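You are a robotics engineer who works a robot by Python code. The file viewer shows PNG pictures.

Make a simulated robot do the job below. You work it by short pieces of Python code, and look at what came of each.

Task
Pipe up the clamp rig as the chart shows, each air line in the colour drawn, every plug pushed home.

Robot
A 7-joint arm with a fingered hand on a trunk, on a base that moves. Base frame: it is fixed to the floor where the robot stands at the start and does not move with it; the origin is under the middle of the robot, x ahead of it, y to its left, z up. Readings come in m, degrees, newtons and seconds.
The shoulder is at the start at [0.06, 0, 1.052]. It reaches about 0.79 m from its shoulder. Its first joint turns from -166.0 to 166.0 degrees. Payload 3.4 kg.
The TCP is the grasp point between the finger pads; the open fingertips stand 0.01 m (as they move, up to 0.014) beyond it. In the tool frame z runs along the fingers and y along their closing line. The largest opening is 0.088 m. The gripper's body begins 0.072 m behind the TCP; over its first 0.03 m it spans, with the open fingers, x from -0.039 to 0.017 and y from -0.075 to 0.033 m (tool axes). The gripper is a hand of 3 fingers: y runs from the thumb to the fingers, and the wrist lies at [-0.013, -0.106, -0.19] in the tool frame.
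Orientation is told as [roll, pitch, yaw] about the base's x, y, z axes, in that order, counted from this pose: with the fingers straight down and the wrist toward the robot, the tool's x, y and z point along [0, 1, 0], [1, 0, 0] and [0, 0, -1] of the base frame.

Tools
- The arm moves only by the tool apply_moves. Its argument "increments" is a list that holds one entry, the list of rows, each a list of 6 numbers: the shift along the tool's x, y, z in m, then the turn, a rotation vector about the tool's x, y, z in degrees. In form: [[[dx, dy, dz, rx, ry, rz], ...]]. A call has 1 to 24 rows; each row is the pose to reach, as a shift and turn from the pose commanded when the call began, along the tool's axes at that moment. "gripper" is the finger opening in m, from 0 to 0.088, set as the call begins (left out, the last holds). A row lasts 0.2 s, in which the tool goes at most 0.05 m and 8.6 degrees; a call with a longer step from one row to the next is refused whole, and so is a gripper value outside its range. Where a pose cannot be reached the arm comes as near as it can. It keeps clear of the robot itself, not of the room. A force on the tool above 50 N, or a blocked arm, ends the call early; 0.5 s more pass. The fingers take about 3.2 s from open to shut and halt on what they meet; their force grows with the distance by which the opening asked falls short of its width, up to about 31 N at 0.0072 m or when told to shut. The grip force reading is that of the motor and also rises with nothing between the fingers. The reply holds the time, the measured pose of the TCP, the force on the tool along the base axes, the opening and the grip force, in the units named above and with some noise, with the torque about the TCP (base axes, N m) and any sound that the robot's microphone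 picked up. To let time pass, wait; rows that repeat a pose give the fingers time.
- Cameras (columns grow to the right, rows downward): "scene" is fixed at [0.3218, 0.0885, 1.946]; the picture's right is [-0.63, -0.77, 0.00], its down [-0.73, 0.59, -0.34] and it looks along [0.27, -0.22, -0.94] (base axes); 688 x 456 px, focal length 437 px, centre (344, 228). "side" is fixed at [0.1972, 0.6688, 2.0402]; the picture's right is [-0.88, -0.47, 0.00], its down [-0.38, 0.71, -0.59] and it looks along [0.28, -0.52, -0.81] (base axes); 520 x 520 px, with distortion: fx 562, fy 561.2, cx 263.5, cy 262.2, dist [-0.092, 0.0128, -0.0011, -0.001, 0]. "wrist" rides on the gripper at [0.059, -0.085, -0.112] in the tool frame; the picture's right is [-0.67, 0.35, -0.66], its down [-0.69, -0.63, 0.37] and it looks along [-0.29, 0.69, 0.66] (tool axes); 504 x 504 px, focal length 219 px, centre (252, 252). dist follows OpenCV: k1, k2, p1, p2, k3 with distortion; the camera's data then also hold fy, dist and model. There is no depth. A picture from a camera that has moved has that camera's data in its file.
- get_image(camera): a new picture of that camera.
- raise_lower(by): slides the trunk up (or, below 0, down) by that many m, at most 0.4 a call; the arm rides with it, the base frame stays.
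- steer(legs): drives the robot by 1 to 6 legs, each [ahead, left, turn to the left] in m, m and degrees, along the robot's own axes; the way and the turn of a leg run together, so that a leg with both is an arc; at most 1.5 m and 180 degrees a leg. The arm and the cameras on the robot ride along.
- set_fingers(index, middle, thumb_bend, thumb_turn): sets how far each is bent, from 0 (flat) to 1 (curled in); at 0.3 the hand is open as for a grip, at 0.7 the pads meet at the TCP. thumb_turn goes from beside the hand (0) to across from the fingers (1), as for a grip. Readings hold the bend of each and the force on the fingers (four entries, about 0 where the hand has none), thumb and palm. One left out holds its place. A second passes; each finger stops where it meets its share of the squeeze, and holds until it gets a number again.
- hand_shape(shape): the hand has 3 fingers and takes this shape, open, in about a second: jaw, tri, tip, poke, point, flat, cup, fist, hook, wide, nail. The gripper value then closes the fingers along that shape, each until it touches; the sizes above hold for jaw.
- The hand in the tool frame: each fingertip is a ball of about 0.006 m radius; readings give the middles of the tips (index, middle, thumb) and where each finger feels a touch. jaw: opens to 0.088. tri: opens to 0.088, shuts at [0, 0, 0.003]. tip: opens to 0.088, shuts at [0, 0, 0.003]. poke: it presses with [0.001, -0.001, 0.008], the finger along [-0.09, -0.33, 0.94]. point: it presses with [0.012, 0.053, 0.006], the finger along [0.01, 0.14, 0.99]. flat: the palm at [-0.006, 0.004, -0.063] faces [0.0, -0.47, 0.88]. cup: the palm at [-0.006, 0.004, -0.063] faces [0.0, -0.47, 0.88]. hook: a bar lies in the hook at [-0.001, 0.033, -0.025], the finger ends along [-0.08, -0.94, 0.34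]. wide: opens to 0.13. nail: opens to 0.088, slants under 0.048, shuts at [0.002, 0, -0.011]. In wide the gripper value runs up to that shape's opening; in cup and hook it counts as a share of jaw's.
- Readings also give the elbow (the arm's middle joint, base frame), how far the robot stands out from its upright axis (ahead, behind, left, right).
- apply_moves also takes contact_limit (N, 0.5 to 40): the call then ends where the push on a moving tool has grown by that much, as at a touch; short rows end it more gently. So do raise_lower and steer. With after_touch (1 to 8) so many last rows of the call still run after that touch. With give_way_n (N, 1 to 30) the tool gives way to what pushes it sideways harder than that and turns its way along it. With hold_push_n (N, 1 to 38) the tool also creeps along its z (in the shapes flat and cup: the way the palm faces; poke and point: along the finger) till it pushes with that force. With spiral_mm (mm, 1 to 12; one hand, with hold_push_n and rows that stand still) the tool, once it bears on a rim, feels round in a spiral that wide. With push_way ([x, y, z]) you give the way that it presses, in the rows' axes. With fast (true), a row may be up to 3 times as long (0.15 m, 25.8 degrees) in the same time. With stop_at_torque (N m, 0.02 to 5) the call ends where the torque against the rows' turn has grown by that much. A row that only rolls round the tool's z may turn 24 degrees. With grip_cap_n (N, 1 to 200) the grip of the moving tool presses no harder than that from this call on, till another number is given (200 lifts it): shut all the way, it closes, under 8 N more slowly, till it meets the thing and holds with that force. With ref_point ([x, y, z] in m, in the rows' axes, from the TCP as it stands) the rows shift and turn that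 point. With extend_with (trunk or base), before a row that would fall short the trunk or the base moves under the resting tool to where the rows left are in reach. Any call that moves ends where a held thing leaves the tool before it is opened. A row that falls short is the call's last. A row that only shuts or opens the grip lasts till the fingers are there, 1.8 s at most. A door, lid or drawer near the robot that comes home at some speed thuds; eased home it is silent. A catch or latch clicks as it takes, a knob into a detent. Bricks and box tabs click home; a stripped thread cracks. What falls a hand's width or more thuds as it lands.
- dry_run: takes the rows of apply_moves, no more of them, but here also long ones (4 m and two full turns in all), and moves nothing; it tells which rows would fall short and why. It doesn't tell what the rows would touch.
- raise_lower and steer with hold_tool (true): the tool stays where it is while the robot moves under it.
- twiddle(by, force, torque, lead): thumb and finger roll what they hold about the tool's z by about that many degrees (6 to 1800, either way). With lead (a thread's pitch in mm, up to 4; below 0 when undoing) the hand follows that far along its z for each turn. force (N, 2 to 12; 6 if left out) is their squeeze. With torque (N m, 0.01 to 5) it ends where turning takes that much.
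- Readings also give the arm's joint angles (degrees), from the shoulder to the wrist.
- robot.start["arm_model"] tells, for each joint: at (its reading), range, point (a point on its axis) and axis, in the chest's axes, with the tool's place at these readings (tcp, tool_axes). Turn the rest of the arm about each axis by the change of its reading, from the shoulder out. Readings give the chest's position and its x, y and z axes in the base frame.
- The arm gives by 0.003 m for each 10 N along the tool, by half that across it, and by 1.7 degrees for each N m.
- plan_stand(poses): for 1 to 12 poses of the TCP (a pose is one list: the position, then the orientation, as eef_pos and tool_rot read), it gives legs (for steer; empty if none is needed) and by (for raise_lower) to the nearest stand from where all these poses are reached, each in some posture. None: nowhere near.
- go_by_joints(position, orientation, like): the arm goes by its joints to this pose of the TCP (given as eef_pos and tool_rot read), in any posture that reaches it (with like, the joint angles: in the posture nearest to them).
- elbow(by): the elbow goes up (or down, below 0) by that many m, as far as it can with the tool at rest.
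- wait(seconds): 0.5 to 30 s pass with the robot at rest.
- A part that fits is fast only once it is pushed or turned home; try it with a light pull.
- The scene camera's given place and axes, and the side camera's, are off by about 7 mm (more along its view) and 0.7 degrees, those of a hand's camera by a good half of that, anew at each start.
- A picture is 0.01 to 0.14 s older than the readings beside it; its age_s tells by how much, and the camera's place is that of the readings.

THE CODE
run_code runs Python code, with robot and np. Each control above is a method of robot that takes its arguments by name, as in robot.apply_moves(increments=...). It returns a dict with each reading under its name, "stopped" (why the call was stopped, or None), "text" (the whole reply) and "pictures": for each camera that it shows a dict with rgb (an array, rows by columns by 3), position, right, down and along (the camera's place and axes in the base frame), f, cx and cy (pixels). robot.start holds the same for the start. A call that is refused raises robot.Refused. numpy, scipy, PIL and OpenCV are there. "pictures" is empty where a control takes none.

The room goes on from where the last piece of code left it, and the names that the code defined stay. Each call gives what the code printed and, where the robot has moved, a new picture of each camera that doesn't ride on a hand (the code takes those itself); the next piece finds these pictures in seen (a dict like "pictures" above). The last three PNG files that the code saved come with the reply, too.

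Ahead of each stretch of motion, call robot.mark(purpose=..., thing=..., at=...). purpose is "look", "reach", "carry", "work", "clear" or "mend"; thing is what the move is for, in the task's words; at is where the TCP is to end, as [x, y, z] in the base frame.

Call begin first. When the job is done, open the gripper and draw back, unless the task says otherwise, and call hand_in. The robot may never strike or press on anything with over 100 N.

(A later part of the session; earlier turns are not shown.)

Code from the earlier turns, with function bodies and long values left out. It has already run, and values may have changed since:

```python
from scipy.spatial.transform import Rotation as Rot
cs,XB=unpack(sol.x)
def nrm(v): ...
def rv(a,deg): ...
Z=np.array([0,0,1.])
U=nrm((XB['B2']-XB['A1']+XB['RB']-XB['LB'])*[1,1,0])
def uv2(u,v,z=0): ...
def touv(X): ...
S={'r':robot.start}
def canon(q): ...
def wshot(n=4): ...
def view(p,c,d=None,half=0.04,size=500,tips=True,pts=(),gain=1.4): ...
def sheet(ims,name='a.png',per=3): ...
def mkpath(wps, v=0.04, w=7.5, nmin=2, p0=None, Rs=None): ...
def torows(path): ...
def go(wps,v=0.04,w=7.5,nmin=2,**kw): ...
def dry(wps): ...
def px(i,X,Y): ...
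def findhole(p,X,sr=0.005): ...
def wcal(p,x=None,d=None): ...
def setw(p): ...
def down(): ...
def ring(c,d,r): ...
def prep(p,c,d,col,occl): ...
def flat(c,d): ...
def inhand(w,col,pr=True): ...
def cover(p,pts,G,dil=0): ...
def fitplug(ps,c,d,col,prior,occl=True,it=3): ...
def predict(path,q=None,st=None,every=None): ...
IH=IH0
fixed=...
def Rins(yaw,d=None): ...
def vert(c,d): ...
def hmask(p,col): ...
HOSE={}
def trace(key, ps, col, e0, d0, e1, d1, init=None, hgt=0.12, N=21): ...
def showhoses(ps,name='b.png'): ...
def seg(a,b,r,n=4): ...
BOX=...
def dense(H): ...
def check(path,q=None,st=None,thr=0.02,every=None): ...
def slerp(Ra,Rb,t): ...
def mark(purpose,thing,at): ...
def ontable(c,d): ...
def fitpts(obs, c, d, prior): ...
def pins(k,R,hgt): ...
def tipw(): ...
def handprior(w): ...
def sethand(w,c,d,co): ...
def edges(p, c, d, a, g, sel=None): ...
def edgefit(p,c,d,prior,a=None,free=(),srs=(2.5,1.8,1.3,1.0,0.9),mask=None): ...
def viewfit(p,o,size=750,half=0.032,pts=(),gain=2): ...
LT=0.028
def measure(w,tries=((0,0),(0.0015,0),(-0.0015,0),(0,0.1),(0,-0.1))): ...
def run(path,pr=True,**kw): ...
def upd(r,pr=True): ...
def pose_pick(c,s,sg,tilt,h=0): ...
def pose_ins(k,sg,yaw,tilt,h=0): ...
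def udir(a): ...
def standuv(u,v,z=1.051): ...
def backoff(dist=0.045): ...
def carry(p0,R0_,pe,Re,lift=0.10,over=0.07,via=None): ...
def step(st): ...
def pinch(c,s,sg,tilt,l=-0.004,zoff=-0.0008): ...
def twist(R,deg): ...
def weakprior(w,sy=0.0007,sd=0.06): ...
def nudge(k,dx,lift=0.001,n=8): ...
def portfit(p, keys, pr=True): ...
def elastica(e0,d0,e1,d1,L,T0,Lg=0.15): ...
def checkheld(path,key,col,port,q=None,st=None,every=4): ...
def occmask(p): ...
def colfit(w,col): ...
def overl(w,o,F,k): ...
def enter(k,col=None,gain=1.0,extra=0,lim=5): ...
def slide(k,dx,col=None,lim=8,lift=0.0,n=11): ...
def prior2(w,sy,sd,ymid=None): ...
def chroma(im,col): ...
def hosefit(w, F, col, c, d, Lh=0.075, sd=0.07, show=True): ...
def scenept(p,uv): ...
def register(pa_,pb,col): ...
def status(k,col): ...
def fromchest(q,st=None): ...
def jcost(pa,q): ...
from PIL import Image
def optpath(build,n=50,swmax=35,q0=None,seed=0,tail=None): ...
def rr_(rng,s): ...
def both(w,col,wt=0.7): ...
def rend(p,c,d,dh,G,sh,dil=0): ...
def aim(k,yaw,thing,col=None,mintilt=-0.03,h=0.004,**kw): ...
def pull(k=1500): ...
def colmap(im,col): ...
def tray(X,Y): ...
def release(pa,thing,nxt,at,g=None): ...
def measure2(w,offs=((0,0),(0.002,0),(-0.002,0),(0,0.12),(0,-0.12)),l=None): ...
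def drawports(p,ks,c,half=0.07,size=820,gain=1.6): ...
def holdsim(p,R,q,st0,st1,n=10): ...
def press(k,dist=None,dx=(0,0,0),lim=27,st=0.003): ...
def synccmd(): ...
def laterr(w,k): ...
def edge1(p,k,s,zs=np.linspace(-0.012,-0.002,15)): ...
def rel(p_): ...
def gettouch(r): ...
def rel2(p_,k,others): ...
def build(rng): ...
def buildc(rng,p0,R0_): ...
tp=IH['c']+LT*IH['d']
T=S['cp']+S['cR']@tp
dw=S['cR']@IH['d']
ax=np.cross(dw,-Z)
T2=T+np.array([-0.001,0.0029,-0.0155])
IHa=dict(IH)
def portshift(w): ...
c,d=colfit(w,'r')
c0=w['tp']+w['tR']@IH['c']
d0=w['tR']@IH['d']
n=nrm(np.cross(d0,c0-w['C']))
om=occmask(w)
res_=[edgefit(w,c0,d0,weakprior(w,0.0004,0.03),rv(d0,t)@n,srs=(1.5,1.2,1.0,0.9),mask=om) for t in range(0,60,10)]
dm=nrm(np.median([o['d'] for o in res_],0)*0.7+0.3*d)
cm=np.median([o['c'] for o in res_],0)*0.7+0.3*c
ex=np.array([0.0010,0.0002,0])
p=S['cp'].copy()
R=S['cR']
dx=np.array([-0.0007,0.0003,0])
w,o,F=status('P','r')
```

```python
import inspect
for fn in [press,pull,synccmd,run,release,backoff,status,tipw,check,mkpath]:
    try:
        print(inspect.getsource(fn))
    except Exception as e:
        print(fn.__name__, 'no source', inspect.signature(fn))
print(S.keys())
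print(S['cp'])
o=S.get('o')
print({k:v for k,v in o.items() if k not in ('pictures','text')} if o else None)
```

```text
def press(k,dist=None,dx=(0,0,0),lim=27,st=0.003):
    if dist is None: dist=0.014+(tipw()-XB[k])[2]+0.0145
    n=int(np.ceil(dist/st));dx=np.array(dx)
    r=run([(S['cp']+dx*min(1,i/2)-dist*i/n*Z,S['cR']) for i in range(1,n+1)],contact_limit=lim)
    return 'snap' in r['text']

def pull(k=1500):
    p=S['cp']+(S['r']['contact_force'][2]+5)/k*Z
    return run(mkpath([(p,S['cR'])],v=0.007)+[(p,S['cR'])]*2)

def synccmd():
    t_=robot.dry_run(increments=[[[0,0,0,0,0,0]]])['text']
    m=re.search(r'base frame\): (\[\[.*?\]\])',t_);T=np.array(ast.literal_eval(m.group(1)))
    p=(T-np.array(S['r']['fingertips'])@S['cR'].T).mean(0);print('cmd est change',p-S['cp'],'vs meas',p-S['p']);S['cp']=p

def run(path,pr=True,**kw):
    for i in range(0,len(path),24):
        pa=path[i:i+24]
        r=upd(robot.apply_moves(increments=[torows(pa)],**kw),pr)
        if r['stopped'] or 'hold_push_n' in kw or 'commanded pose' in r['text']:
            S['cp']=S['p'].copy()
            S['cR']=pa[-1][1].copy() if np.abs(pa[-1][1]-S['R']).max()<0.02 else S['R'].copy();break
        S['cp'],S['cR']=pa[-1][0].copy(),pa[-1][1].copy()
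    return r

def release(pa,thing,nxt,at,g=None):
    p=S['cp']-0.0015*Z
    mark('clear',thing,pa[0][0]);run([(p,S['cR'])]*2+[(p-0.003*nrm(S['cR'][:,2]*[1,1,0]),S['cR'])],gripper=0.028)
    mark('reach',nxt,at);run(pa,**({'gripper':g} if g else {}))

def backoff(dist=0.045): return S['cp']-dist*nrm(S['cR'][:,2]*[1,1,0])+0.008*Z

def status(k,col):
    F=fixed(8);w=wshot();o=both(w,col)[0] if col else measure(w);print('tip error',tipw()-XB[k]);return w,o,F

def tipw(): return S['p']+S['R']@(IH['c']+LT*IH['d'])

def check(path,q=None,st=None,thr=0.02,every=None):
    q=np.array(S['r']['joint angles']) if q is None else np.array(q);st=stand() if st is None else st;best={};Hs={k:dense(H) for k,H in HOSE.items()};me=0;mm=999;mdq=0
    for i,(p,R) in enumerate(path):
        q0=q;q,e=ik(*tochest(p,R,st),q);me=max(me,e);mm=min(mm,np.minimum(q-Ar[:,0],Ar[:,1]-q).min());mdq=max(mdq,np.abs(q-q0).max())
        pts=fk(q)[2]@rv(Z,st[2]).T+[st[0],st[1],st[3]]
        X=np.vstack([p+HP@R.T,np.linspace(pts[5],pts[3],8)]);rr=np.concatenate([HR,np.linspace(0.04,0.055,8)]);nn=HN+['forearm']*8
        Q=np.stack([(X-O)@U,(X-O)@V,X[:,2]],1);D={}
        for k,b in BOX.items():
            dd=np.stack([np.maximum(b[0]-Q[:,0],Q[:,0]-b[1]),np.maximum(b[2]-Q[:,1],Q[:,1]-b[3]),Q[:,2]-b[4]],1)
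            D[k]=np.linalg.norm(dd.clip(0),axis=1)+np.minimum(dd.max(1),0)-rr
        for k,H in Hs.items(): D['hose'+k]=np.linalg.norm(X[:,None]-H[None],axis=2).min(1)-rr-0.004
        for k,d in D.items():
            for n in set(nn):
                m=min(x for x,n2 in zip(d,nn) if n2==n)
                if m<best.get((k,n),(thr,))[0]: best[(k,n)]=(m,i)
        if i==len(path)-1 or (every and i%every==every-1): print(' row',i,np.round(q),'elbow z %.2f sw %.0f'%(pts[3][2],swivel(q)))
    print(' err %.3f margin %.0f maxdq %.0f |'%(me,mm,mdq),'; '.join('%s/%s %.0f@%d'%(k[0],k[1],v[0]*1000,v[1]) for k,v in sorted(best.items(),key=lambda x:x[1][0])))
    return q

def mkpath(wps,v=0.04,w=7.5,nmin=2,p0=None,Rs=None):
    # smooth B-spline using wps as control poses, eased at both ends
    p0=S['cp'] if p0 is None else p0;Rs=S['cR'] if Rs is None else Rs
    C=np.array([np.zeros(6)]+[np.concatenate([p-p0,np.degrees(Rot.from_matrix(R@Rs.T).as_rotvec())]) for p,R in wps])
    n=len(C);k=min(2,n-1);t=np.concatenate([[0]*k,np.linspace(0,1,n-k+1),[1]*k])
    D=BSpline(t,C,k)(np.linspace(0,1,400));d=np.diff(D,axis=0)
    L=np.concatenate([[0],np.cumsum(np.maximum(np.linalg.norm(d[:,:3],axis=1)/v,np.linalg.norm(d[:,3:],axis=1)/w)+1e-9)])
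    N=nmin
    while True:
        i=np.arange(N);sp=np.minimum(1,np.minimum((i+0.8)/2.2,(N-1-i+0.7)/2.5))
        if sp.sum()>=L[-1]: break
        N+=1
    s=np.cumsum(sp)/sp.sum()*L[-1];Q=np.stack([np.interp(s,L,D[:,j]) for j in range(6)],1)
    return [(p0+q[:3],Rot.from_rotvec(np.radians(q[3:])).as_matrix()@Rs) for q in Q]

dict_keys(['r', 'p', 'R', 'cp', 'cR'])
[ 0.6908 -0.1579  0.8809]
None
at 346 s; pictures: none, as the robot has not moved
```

```python
r=S['r']
print({k:v for k,v in r.items() if k not in ('pictures','text')})
print(XB['P'], tipw()-XB['P'])
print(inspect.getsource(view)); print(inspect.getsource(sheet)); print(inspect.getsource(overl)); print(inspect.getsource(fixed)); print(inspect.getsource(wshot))
w,o,F=status('P','R')
overl(w,o,F,'P')
```

```text
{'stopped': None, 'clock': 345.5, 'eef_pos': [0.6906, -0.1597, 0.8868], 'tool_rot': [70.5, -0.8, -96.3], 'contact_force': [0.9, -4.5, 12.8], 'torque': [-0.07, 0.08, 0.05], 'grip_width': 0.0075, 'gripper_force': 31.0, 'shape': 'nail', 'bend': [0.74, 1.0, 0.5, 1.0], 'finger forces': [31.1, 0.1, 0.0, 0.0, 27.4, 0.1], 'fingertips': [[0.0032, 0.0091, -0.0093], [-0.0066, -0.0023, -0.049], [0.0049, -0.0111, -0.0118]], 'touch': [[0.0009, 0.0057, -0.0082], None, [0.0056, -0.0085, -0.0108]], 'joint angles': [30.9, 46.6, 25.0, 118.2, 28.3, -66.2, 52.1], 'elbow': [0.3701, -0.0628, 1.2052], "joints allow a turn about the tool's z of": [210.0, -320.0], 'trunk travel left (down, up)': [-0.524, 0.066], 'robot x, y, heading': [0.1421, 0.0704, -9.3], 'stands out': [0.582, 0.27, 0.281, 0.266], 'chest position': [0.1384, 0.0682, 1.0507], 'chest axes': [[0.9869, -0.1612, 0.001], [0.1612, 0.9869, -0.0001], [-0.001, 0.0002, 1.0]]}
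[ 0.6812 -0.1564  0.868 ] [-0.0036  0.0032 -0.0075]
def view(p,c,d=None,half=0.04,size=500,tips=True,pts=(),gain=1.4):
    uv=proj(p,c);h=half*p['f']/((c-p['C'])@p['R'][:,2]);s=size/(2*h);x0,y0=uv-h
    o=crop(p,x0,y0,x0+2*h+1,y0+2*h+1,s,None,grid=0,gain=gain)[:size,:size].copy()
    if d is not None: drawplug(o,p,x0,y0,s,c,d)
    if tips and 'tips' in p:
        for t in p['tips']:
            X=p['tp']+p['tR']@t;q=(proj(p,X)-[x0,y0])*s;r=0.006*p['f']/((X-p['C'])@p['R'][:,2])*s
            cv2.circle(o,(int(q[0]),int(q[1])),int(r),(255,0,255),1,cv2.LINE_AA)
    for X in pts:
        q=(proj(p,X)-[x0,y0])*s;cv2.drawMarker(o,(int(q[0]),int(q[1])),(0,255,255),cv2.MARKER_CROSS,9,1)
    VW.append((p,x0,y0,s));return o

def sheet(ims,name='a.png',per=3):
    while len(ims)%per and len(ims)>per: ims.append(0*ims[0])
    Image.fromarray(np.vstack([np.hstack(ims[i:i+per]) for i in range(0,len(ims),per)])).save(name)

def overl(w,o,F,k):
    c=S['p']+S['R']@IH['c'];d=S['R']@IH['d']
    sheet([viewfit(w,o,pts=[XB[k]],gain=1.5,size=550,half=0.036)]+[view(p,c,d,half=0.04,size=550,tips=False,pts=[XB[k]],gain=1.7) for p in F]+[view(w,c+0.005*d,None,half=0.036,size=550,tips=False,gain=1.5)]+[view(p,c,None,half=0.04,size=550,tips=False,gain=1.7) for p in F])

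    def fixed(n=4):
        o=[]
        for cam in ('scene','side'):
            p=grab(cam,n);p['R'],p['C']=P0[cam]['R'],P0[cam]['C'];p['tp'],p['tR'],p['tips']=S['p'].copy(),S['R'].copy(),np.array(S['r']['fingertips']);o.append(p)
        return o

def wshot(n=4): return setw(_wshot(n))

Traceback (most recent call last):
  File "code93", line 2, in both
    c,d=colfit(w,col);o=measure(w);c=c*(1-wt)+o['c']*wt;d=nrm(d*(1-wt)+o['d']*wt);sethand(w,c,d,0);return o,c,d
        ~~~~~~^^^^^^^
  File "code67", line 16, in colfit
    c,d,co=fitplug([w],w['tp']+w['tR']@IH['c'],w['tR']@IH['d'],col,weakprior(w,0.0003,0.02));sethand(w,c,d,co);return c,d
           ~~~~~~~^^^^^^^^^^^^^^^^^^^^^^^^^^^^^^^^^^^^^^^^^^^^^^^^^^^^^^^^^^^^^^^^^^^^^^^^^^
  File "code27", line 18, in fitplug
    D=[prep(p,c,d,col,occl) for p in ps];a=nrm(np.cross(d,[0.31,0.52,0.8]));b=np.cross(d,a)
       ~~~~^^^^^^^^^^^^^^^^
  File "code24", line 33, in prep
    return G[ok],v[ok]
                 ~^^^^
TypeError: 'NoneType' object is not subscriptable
at 346 s; pictures: none, as the robot has not moved
```

```python
F=fixed(8);w=wshot()
c=S['p']+S['R']@IH['c'];d=S['R']@IH['d']
sheet([view(w,c+0.005*d,None,half=0.036,size=550,tips=False,gain=1.5)]+[view(p,c,None,half=0.04,size=550,tips=False,gain=1.7) for p in F]+[view(w,c+0.005*d,d,half=0.036,size=550,tips=True,gain=1.5,pts=[XB['P']])]+[view(p,c,d,half=0.04,size=550,tips=True,gain=1.7) for p in F])
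print(c,d,IH)
```

```text
[ 0.6802 -0.1569  0.8881] [-0.0956  0.1321 -0.9866] {'c': array([-0.0023, -0.0016, -0.0105]), 'd': array([-0.9649, -0.1346,  0.2255])}
at 346 s; pictures: a.png
```

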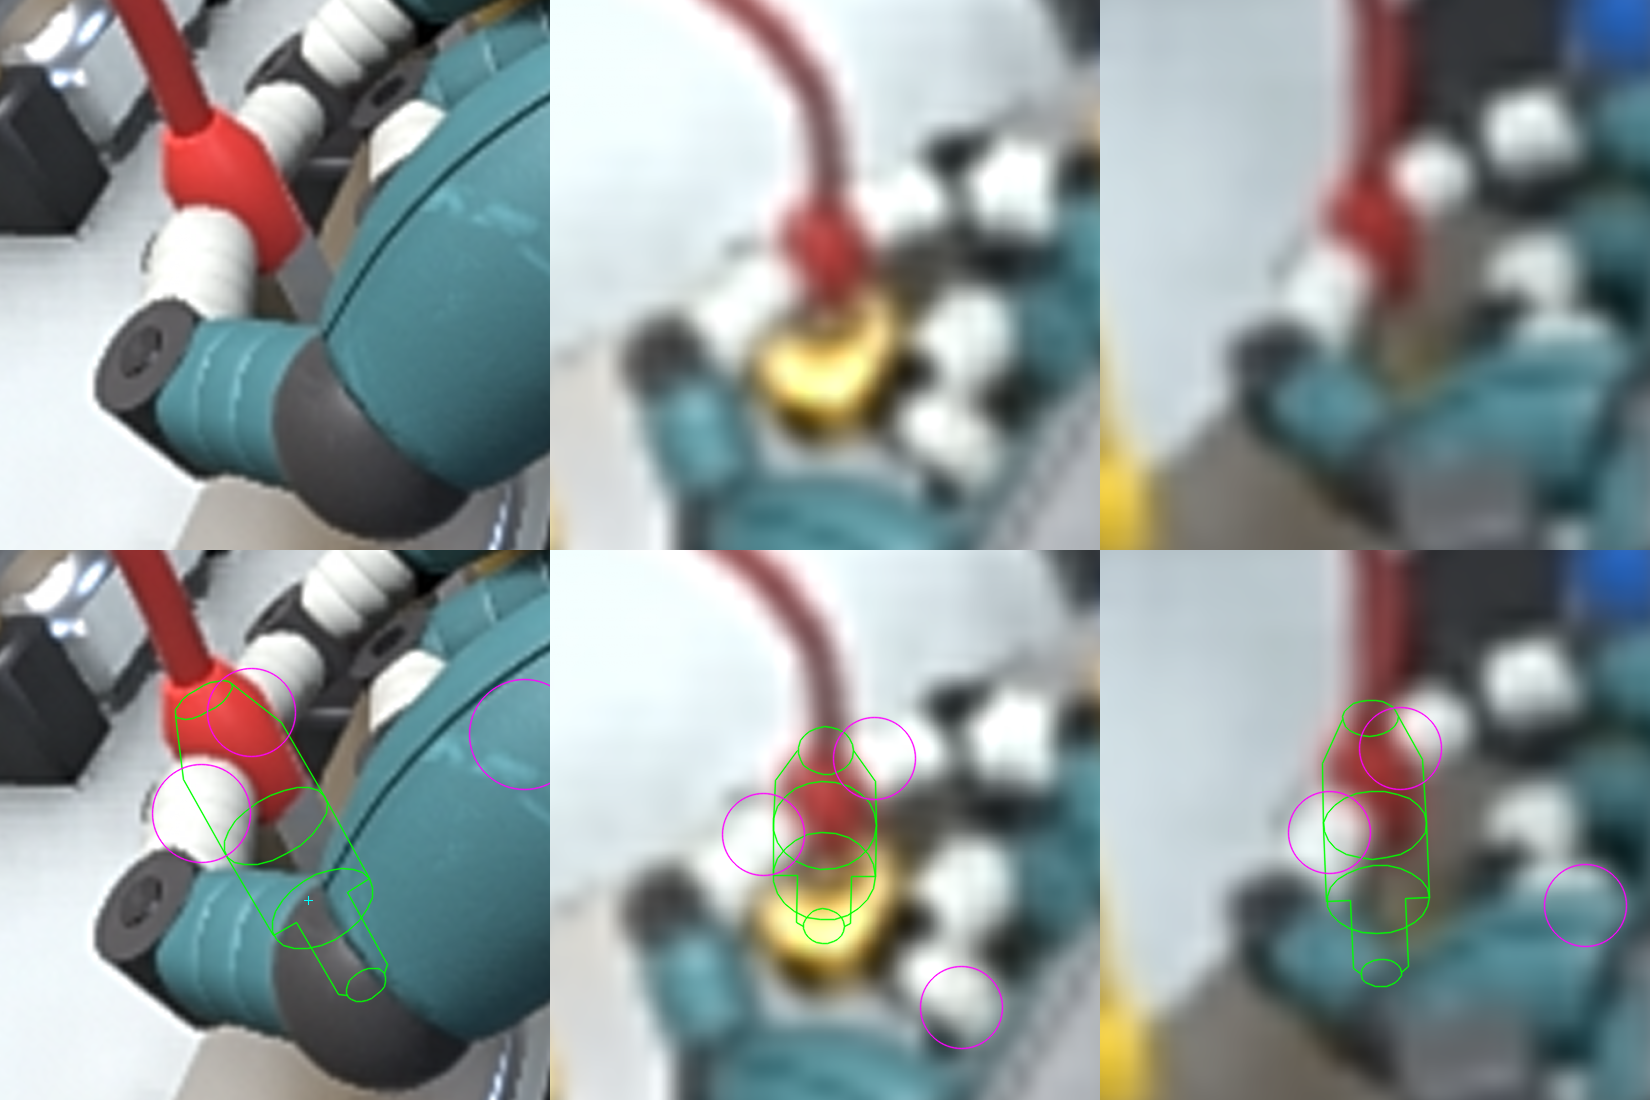

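```python
w,o,F=status('P','r')
overl(w,o,F,'P')
c=S['p']+S['R']@IH['c'];d=S['R']@IH['d'];print(c,d,c-XB['P'])
T=np.array(S['r']['fingertips'])@S['R'].T+S['p'];print(T-XB['P'])
```

```text
in hand c [-0.0024 -0.002  -0.0107] d [-0.9606 -0.149   0.2345] tilt 13.6 pinch at -0.0063 axis off [-0.0004 -0.0001 -0.0016] cost 21.6 | world d [-0.0842  0.1454 -0.9858] tip [ 0.6777 -0.1524  0.8605]
fits ['9.3:0.48', '9.2:0.48', '6.8:0.46', '6.9:0.45', '7.1:0.47', '6.9:0.47']
in hand c [-0.0023 -0.0015 -0.0104] d [-0.9663 -0.1288  0.223 ] tilt 12.9 pinch at -0.0062 axis off [-0.0003  0.0003 -0.0012] cost 9.3 | world d [-0.0991  0.1266 -0.987 ] tip [ 0.6775 -0.1535  0.8605]
in hand c [-0.0023 -0.0016 -0.0105] d [-0.9646 -0.1349  0.2264] tilt 13.1 pinch at -0.0062 axis off [-0.0003  0.0002 -0.0013] cost 0.0 | world d [-0.0946  0.1323 -0.9867] tip [ 0.6776 -0.1532  0.8605]
tip error [-0.0036  0.0032 -0.0075]
[ 0.6802 -0.1569  0.8881] [-0.0946  0.1323 -0.9867] [-0.001  -0.0005  0.0201]
[[ 0.0008 -0.0114  0.0251]
 [-0.0384  0.0045  0.0289]
 [ 0.0012  0.0089  0.0272]]
at 346 s; pictures: a.png
```

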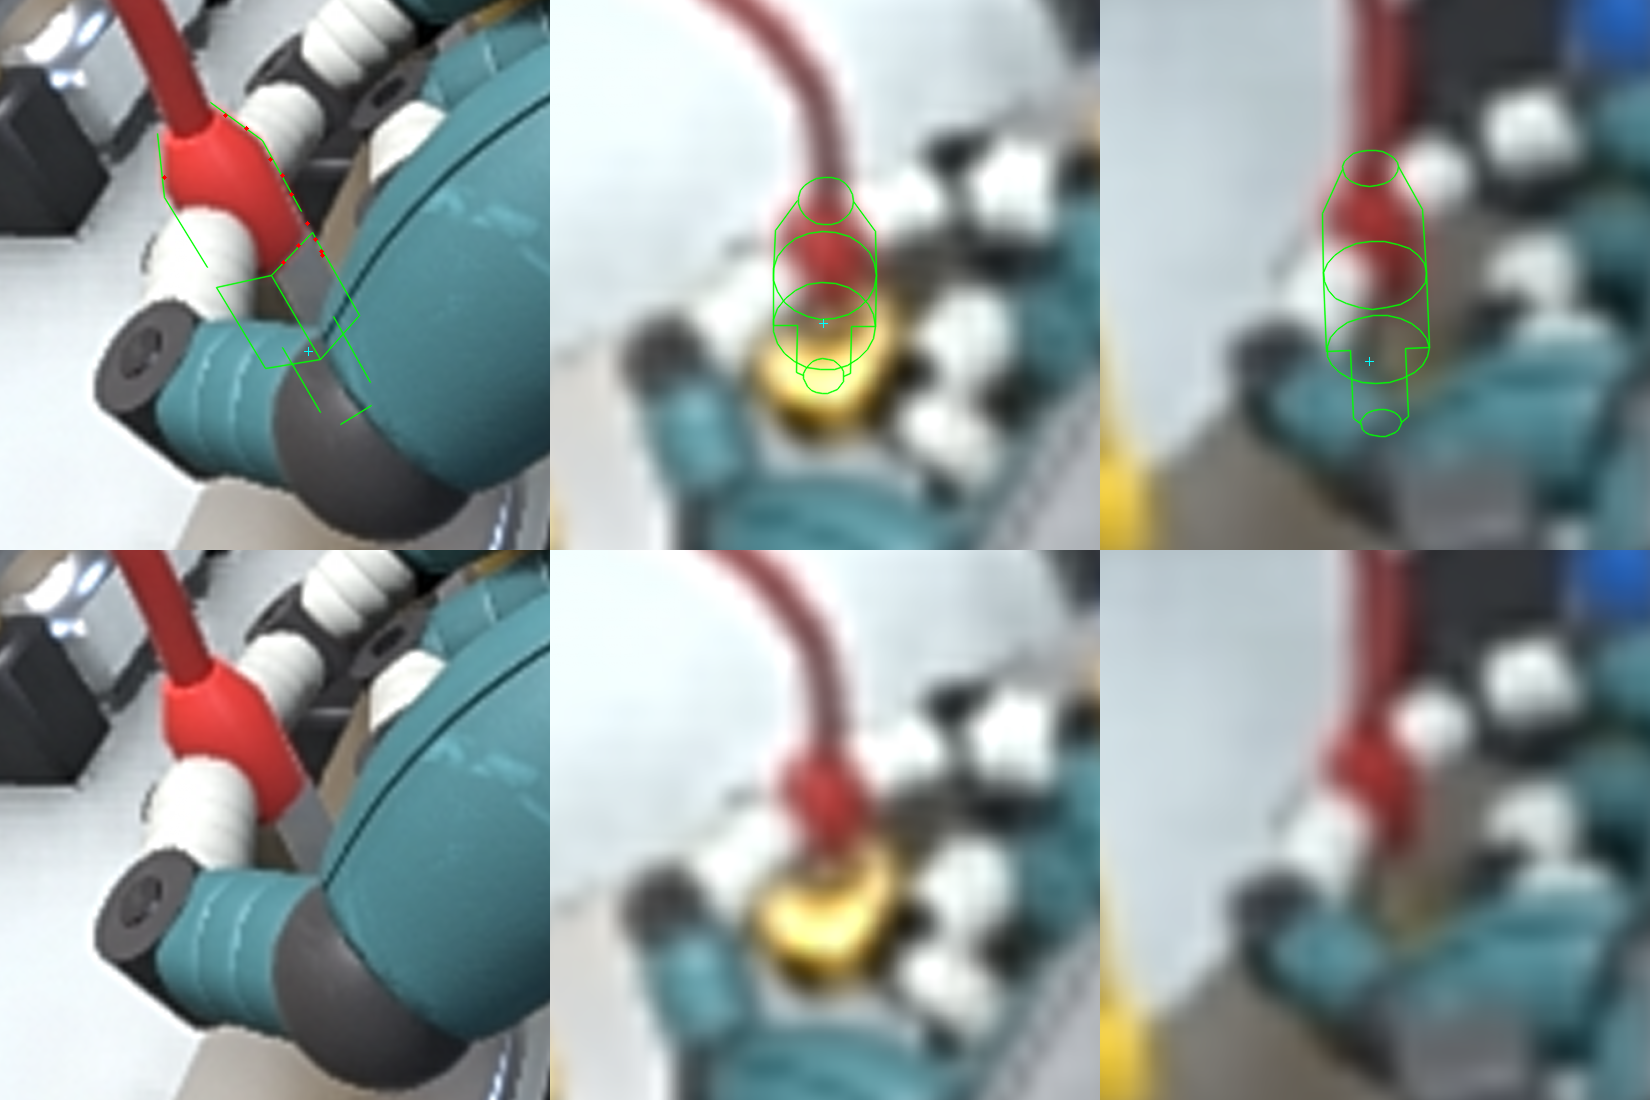

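```python
mark('work','red air line plug into port P',S['p']-0.006*Z)
ok=press('P',0.014,dx=(0.0003,-0.0016,0),lim=16)
print(ok)
synccmd()
w,o,F=status('P','r')
overl(w,o,F,'P')
c=S['p']+S['R']@IH['c'];d=S['R']@IH['d'];print(c,d,c-XB['P'])
T=np.array(S['r']['fingertips'])@S['R'].T+S['p'];print(T-XB['P'])
```

```text
eef_pos: [0.6917, -0.1578, 0.8744] | contact_force: [2.1, 2.4, 17.2] | grip_width: 0.007 | gripper_force: 31.0 | finger forces: [31.2, 0.1, 0.0, 0.0, 32.4, 0.0] | fingertips: [[0.0032, 0.0091, -0.0093], [-0.0066, -0.0023, -0.049], [0.0063, -0.0099, -0.0141]] | touch: [[0.0027, 0.0064, -0.0101], -, [0.0062, -0.0068, -0.0133]] | joint angles: [30.4, 49.2, 24.2, 116.9, 27.1, -67.3, 52.8] | heard: snap | t 347.0
True
cmd est change [-0.0004  0.0003 -0.0004] vs meas [-0.0009 -0.0014 -0.0079]
in hand c [ 0.004  -0.0002 -0.0132] d [-0.9548 -0.1767  0.2391] tilt 13.8 pinch at -0.0004 axis off [-0.0004  0.0003 -0.0016] cost 25.8 | world d [-0.0755  0.172  -0.9822] tip [ 0.6786 -0.1515  0.855 ]
fits ['11.8:0.40', '11.3:0.40', '11.8:0.40', '11.8:0.40', '11.8:0.40', '11.7:0.40']
in hand c [ 0.0038  0.0002 -0.0127] d [-0.9536 -0.1968  0.2277] tilt 13.2 pinch at -0.0006 axis off [-0.0004  0.0007 -0.0011] cost 11.8 | world d [-0.0837  0.1931 -0.9776] tip [ 0.6787 -0.1513  0.8548]
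in hand c [ 0.0038  0.0001 -0.0129] d [-0.954  -0.1908  0.2311] tilt 13.4 pinch at -0.0005 axis off [-0.0004  0.0006 -0.0013] cost 0.0 | world d [-0.0812  0.1868 -0.979 ] tip [ 0.6787 -0.1514  0.8549]
tip error [-0.0025  0.005  -0.0131]
[ 0.6809 -0.1566  0.8823] [-0.0812  0.1868 -0.979 ] [-0.0002 -0.0002  0.0143]
[[ 0.0019 -0.0095  0.0127]
 [-0.0373  0.0062  0.0165]
 [ 0.0005  0.0098  0.0169]]
at 347 s; pictures: scene, side, a.png
```

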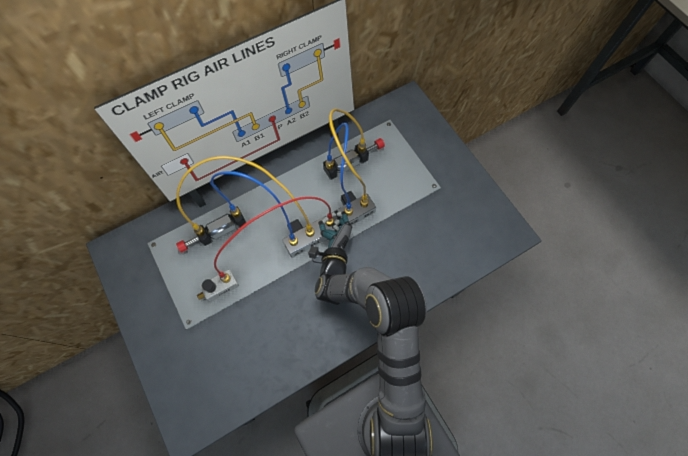

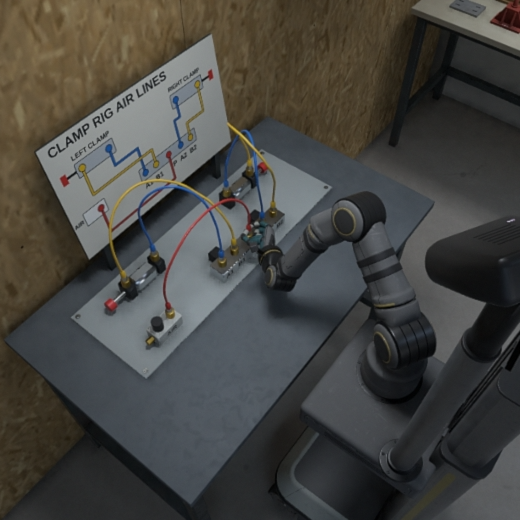

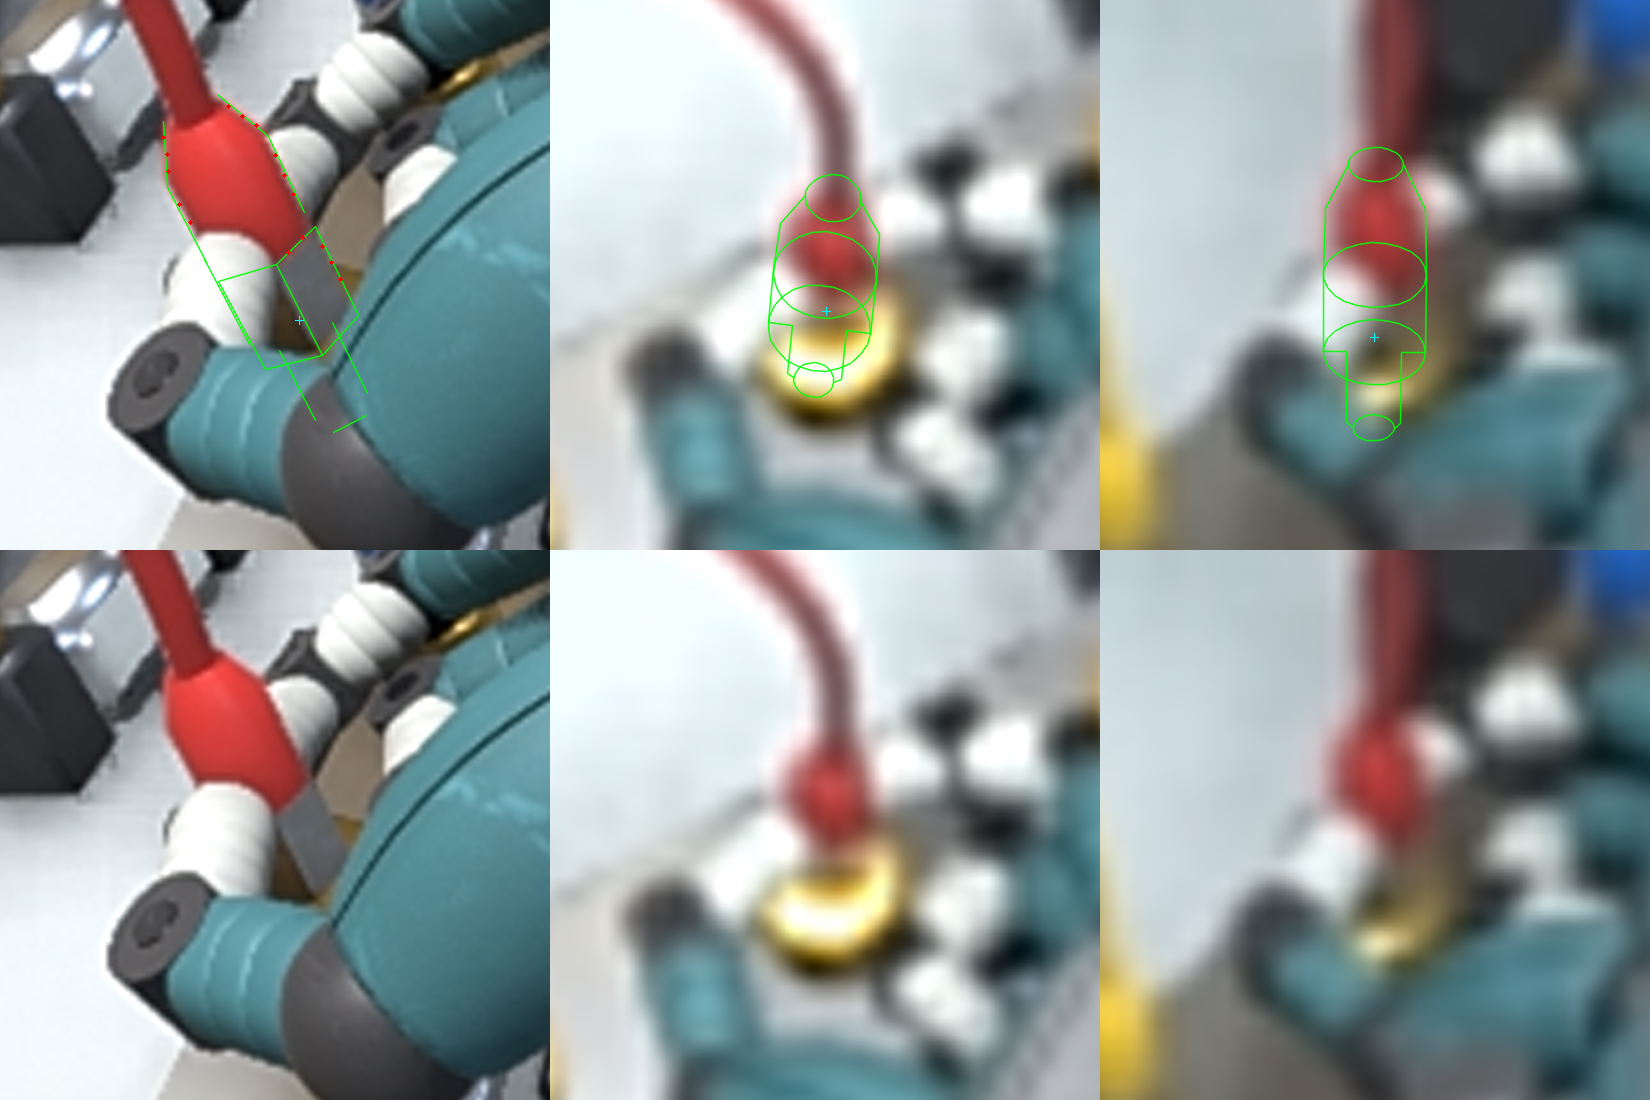

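```python
p=S['cp']+0.0135*Z+np.array([0.0006,0.0008,0])
mark('work','light pull on the red plug in port P',S['p']+0.002*Z)
r=run(mkpath([(p,S['cR'])],v=0.007)+[(p,S['cR'])]*2)
w,o,F=status('P','r')
overl(w,o,F,'P')
print(touv(S['p']), HOSE.keys(), BOX)
```

```text
eef_pos: [0.6924, -0.1588, 0.8785] | contact_force: [-1.9, 2.0, -6.3] | mean force: [-0.84, 1.94, -7.37] | grip_width: 0.006 | gripper_force: 30.7 | finger forces: [27.6, 0.0, 0.1, 0.1, 30.6, 0.0] | fingertips: [[0.0032, 0.0091, -0.0093], [-0.0066, -0.0023, -0.049], [0.0029, -0.0092, -0.0124]] | touch: [[0.0033, 0.0073, -0.0102], -, [0.0028, -0.0072, -0.011]] | joint angles: [30.5, 47.7, 24.7, 117.6, 28.2, -66.2, 52.4] | t 348.3
in hand c [ 0.0009  0.0001 -0.0128] d [-0.9436 -0.0176  0.3307] tilt 19.3 pinch at -0.0013 axis off [-0.0008  0.0002 -0.0024] cost 24.0 | world d [-0.0106  0.0136 -0.9999] tip [ 0.6805 -0.1573  0.8558]
fits ['8.6:0.63', '8.5:0.63', '8.5:0.63', '8.6:0.63', '8.7:0.62', '8.7:0.63']
in hand c [ 0.0011  0.0008 -0.0123] d [-0.9361  0.0135  0.3514] tilt 20.6 pinch at -0.0014 axis off [-0.0007  0.0008 -0.0019] cost 8.7 | world d [ 0.008  -0.0197 -0.9998] tip [ 0.6814 -0.1589  0.8557]
in hand c [ 0.001   0.0006 -0.0124] d [-0.9385  0.0042  0.3453] tilt 20.2 pinch at -0.0014 axis off [-0.0008  0.0006 -0.0021] cost 0.0 | world d [ 0.0024 -0.0097 -0.9999] tip [ 0.6811 -0.1584  0.8557]
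tip error [-0.     -0.002  -0.0123]
[0.0006 0.0118 0.8785] dict_keys(['B1', 'B2', 'Y1', 'Y2']) {'table': (-0.61, 0.49, -0.33, 0.31, 0.804), 'manif': (-0.136, 0.136, -0.024, 0.056, 0.845), 'air': (-0.395, -0.285, -0.023, 0.023, 0.846), 'knob': (-0.367, -0.338, -0.014, 0.014, 0.877), 'lcl': (-0.395, -0.195, 0.125, 0.175, 0.85), 'rcl': (0.075, 0.275, 0.125, 0.175, 0.85), 'chart': (-0.34, 0.22, 0.24, 0.3, 1.25), 'pA1': (np.float64(-0.12109943554808081), np.float64(-0.09909943554808082), np.float64(-0.011340464579998273), np.float64(0.010659535420001726), np.float64(0.8678556198548011)), 'pB1': (np.float64(-0.07096414095367319), np.float64(-0.0489641409536732), np.float64(-0.011123182822295036), np.float64(0.010876817177704962), np.float64(0.8678441892110623)), 'pP': (np.float64(-0.011), np.float64(0.011), np.float64(-0.011), np.float64(0.011), np.float64(0.8678663502286191)), 'pA2': (np.float64(0.048980445522251614), np.float64(0.0709804455222516), np.float64(-0.010876209979110584), np.float64(0.011123790020889415), np.float64(0.8679081427890201)), 'pB2': (np.float64(0.0987850236718178), np.float64(0.12078502367181779), np.float64(-0.01072500410654624), np.float64(0.011274995893453758), np.float64(0.8679533722909439)), 'pAIR': (np.float64(-0.31867555027773625), np.float64(-0.29667555027773623), np.float64(-0.011737154435649426), np.float64(0.010262845564350573), np.float64(0.8682701215782354)), 'pLA': (np.float64(-0.21866458999653188), np.float64(-0.19666458999653186), np.float64(0.13795871380879385), np.float64(0.15995871380879387), np.float64(0.8727841184612495)), 'pLB': (np.float64(-0.32408227177141263), np.float64(-0.3020822717714126), np.float64(0.13813643148832144), np.float64(0.16013643148832146), np.float64(0.8727570819915815)), 'pRA': (np.float64(0.07498037527234219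), np.float64(0.09698037527234218), np.float64(0.13849487126177856), np.float64(0.16049487126177858), np.float64(0.8727644080219947)), 'pRB': (np.float64(0.18072509787894248), np.float64(0.2027250978789425), np.float64(0.13882976181757017), np.float64(0.1608297618175702), np.float64(0.8727990830558888))}
at 348 s; pictures: scene, side, a.png
```

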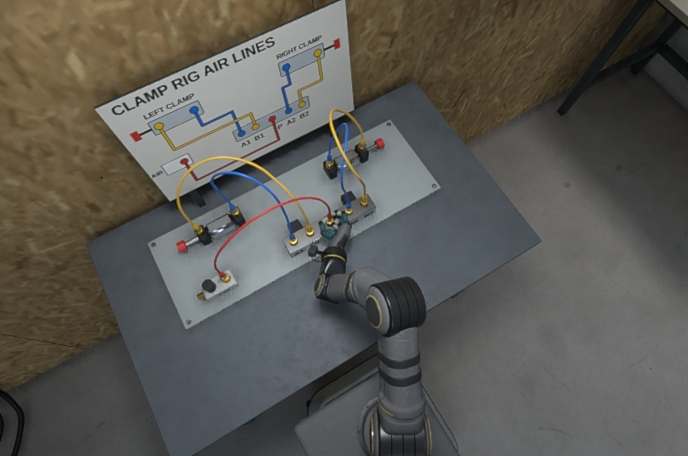

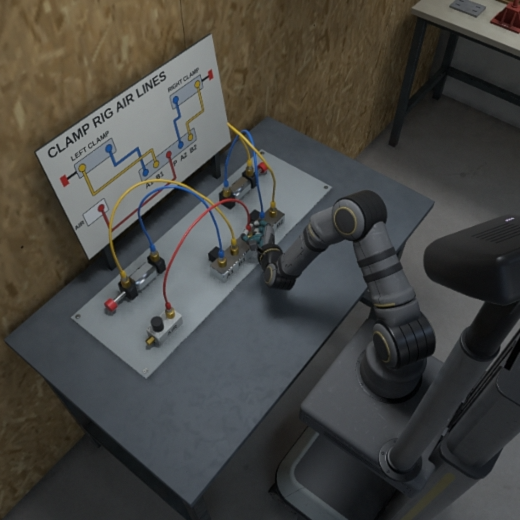

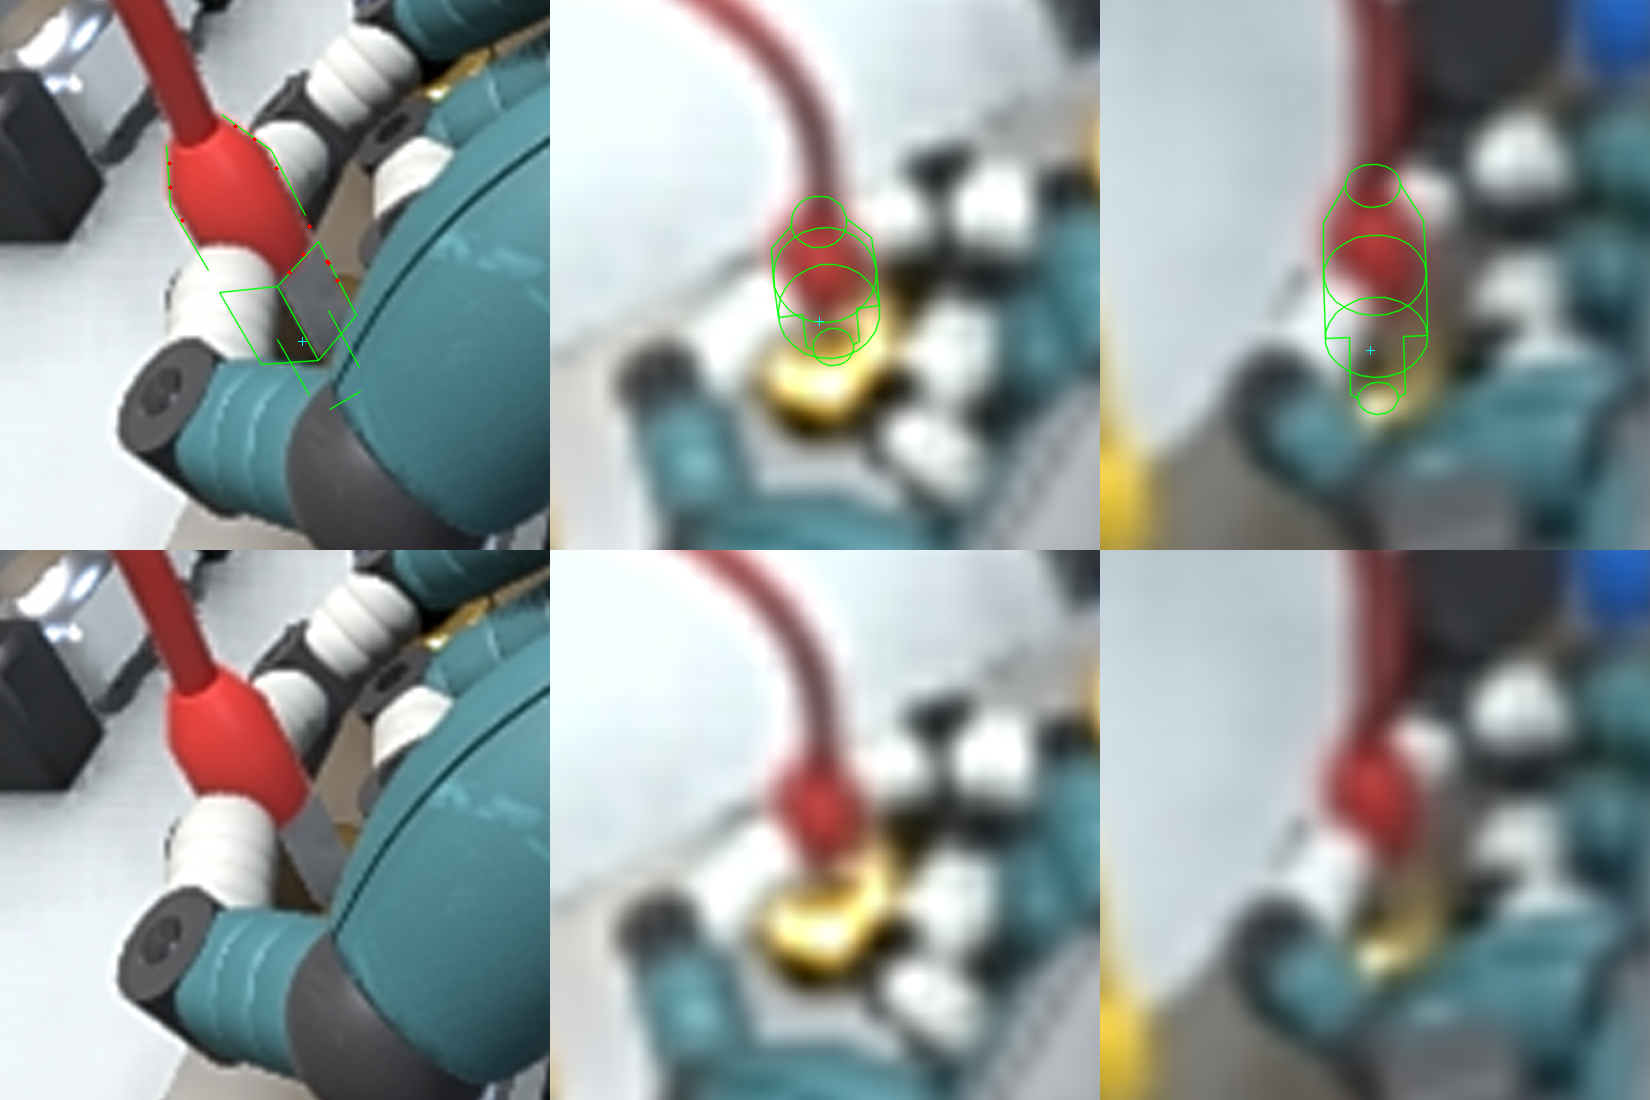

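```python
R=S['cR']
pend=uv2(0.0,-0.11,0.96)
p1=S['cp']-0.0015*Z-0.003*nrm(R[:,2]*[1,1,0])
pa=mkpath([(backoff(0.07),R),(pend,R)],v=0.025,p0=p1)
q=check(pa,every=2)
for p,_ in pa: print(touv(p))
print(robot.dry_run(increments=[torows(pa)])['text'][:600])
```

```text
row 1 [ 33.  43.  25. 126.  27. -68.  55.] elbow z 1.22 sw -18
 row 3 [ 36.  34.  26. 137.  26. -69.  59.] elbow z 1.25 sw -15
 row 5 [ 39.  21.  28. 146.  28. -65.  61.] elbow z 1.28 sw -10
 row 7 [ 40.  13.  29. 147.  29. -61.  62.] elbow z 1.30 sw -7
 err 0.031 margin 0 maxdq 7 | pP/thumb 11@0; pP/index 13@0; hoseY2/thumb 15@0; pB1/thumb 16@0; pP/middle 18@0; hoseB2/index 20@0
[ 0.0009 -0.0009  0.88  ]
[ 0.0017 -0.0198  0.8853]
[ 0.0022 -0.0416  0.8952]
[ 0.0022 -0.0616  0.9083]
[ 0.0018 -0.0798  0.9241]
[ 0.001  -0.096   0.9417]
[ 0.0003 -0.1061  0.9546]
[-0.   -0.11  0.96]
would fall short: row 7, 8 (row 7: joint 4 at its end (1 is at the shoulder); short by 0.013 m and 0.0 degrees; the last pose is in reach with the trunk moved by 0.05 m; with extend_with the robot looks for a place from which the rows are in reach)
fingertips at the last pose, as now bent (base frame): [[0.563, -0.146, 0.966], [0.525, -0.13, 0.97], [0.563, -0.127, 0.967]]
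at 348 s; pictures: scene, side
```

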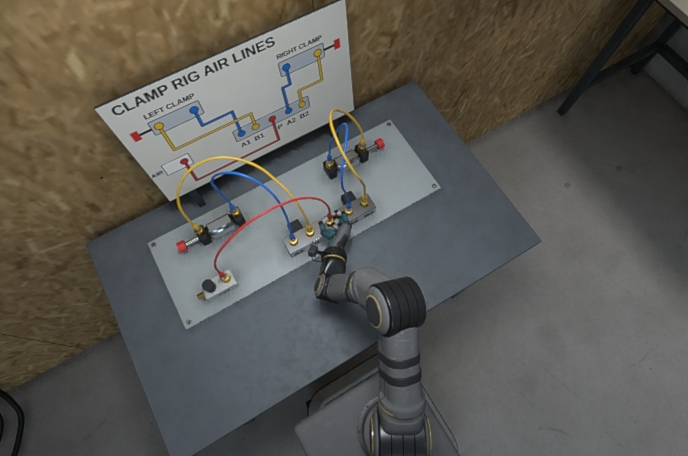

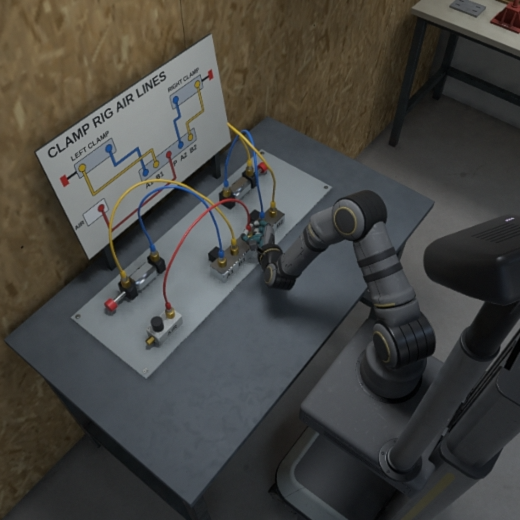

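```python
for ang,v_,z_ in [(-25,-0.11,0.92),(-35,-0.12,0.92),(-40,-0.13,0.92),(-30,-0.11,0.91)]:
    R2=rv(U,ang)@R
    print(ang,v_,z_,'finger dir',R2[:,2])
    pend=uv2(0.0,v_,z_)
    pa=mkpath([(backoff(0.045),R),(backoff(0.075)+0.006*Z,rv(U,ang*0.25)@R),(pend,R2)],v=0.025,p0=p1)
    q=check(pa,every=3)
    print(robot.dry_run(increments=[torows(pa)])['text'][:200])
```

```text
-25 -0.11 0.92 finger dir [ 0.7046 -0.0666 -0.7065]
 row 2 [ 34.  40.  25. 130.  27. -68.  56.] elbow z 1.23 sw -17
 row 5 [ 37.  17.  28. 141.  45. -45.  39.] elbow z 1.29 sw -8
 row 7 [ 36.  10.  28. 142.  57. -37.  26.] elbow z 1.30 sw -5
 err 0.000 margin 5 maxdq 9 | pP/thumb 11@0; pP/index 13@0; hoseY2/thumb 14@0; pB1/thumb 16@0; pP/middle 17@0; hoseB2/index 19@0
every row is in reach
fingertips at the last pose, as now bent (base frame): [[0.567, -0.146, 0.929], [0.534, -0.132, 0.95], [0.567, -0.127, 0.932]]
-35 -0.12 0.92 finger dir [ 0.5731 -0.0444 -0.8183]
 row 2 [ 34.  39.  25. 131.  28. -67.  55.] elbow z 1.23 sw -16
 row 5 [ 36.  17.  27. 139.  50. -43.  33.] elbow z 1.29 sw -8
 row 8 [ 34.   7.  26. 139.  81. -32.  -0.] elbow z 1.30 sw -3
 err 0.000 margin 8 maxdq 15 | pP/thumb 11@0; pP/index 13@0; hoseY2/thumb 14@0; pB1/thumb 16@0; pP/middle 18@0; hoseB2/index 19@0
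every row is in reach
fingertips at the last pose, as now bent (base frame): [[0.559, -0.145, 0.93], [0.529, -0.131, 0.956], [0.559, -0.126, 0.933]]
-40 -0.13 0.92 finger dir [ 0.5006 -0.0321 -0.8651]
 row 2 [ 34.  37.  25. 132.  29. -65.  54.] elbow z 1.24 sw -16
 row 5 [ 35.  15.  27. 139.  56. -39.  26.] elbow z 1.29 sw -7
 row 8 [ 34.   5.  26. 138.  93. -32. -14.] elbow z 1.31 sw -2
 err 0.000 margin 8 maxdq 19 | pP/thumb 12@0; pP/index 14@0; hoseY2/thumb 15@0; pB1/thumb 17@0; pP/middle 18@0; hoseB2/index 20@0
every row is in reach
fingertips at the last pose, as now bent (base frame): [[0.55, -0.143, 0.93], [0.523, -0.13, 0.959], [0.55, -0.125, 0.933]]
-30 -0.11 0.91 finger dir [ 0.6412 -0.0559 -0.7653]
 row 2 [ 34.  38.  25. 131.  28. -67.  55.] elbow z 1.23 sw -16
 row 5 [ 35.  17.  27. 140.  52. -42.  31.] elbow z 1.29 sw -7
 row 7 [ 34.  11.  26. 139.  66. -35.  16.] elbow z 1.30 sw -5
 err 0.000 margin 7 maxdq 11 | pP/thumb 12@0; pP/index 13@0; hoseY2/thumb 15@0; pB1/thumb 17@0; pP/middle 18@0; hoseB2/index 20@0
every row is in reach
fingertips at the last pose, as now bent (base frame): [[0.568, -0.147, 0.919], [0.536, -0.132, 0.943], [0.568, -0.128, 0.922]]
at 348 s; pictures: scene, side
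```

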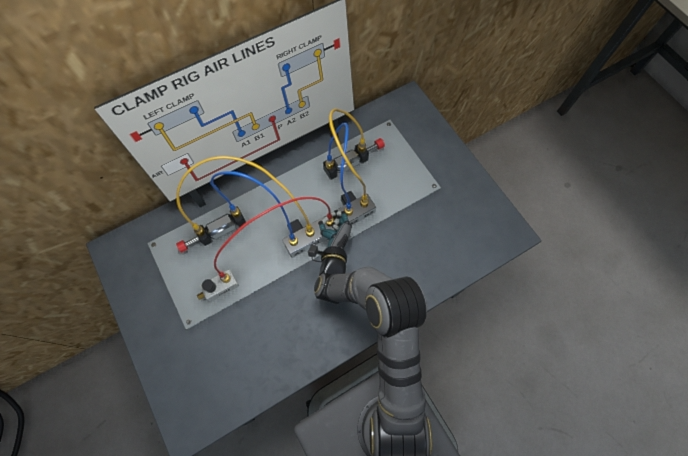

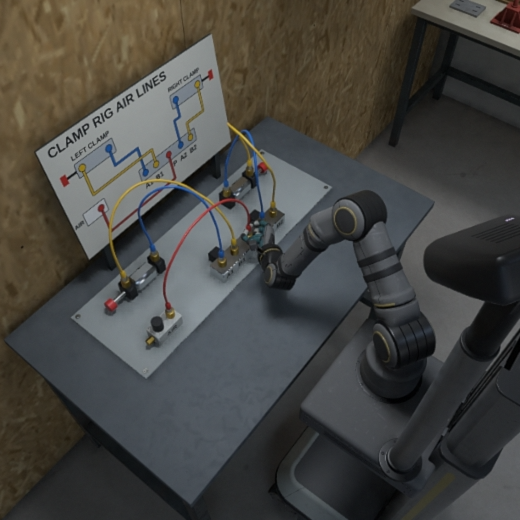

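```python
ang=-30;R2=rv(U,ang)@R;pend=uv2(0.0,-0.12,0.92)
pa=mkpath([(backoff(0.045),R),(backoff(0.075)+0.006*Z,rv(U,ang*0.25)@R),(pend,R2)],v=0.025,p0=p1)
q=check(pa)
mark('clear','red air line plug in port P',pend)
p=S['cp']-0.0025*Z
r=run([(p,R)]*2+[(p1,R)],gripper=0.028)
if not r['stopped'] and r['grip_width']>0.02:
    r=run(pa,gripper=0.07)
F=fixed(8);w=wshot()
Image.fromarray(np.clip(w['f32']*1.3,0,255).astype(np.uint8)).resize((1260,1260),Image.BICUBIC).save('w.png')
ks=['AIR','LB','LA','A1','B1','P','A2','B2','RA','RB']
sheet([view(p,XB[k]+0.01*Z,None,half=0.035,size=330,tips=False,gain=1.6) for p in F for k in ks],'b.png',per=5)
```

```text
row 7 [ 35.   7.  27. 142.  68. -33.  15.] elbow z 1.30 sw -3
 err 0.000 margin 5 maxdq 12 | pP/thumb 12@0; pP/index 13@0; hoseY2/thumb 15@0; pB1/thumb 17@0; pP/middle 18@0; hoseB2/index 20@0
eef_pos: [0.6891, -0.1595, 0.8807] | contact_force: [0.6, -0.4, -0.3] | grip_width: 0.0307 | gripper_force: 0.1 | finger forces: [0.0, 0.1, 0.0, 0.0, 0.0, 0.0] | fingertips: [[0.0008, 0.0209, -0.0096], [-0.0072, -0.0042, -0.043], [0.0009, -0.0225, -0.0119]] | joint angles: [30.8, 47.2, 24.6, 118.4, 27.9, -66.4, 52.7] | t 349.5
eef_pos: [0.5636, -0.1368, 0.9193] | contact_force: [-0.1, 0.3, 0.9] | grip_width: 0.0694 | gripper_force: 0.1 | finger forces: [0.1, 0.1, 0.1, 0.1, 0.0, 0.1] | fingertips: [[0.0001, 0.0412, 0.0021], [-0.0074, -0.0031, -0.0397], [-0.0006, -0.0412, 0.0004]] | joint angles: [33.9, 7.5, 25.6, 141.3, 67.7, -33.4, 15.1] | t 351.6
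at 352 s; pictures: scene, side, w.png, b.png
```

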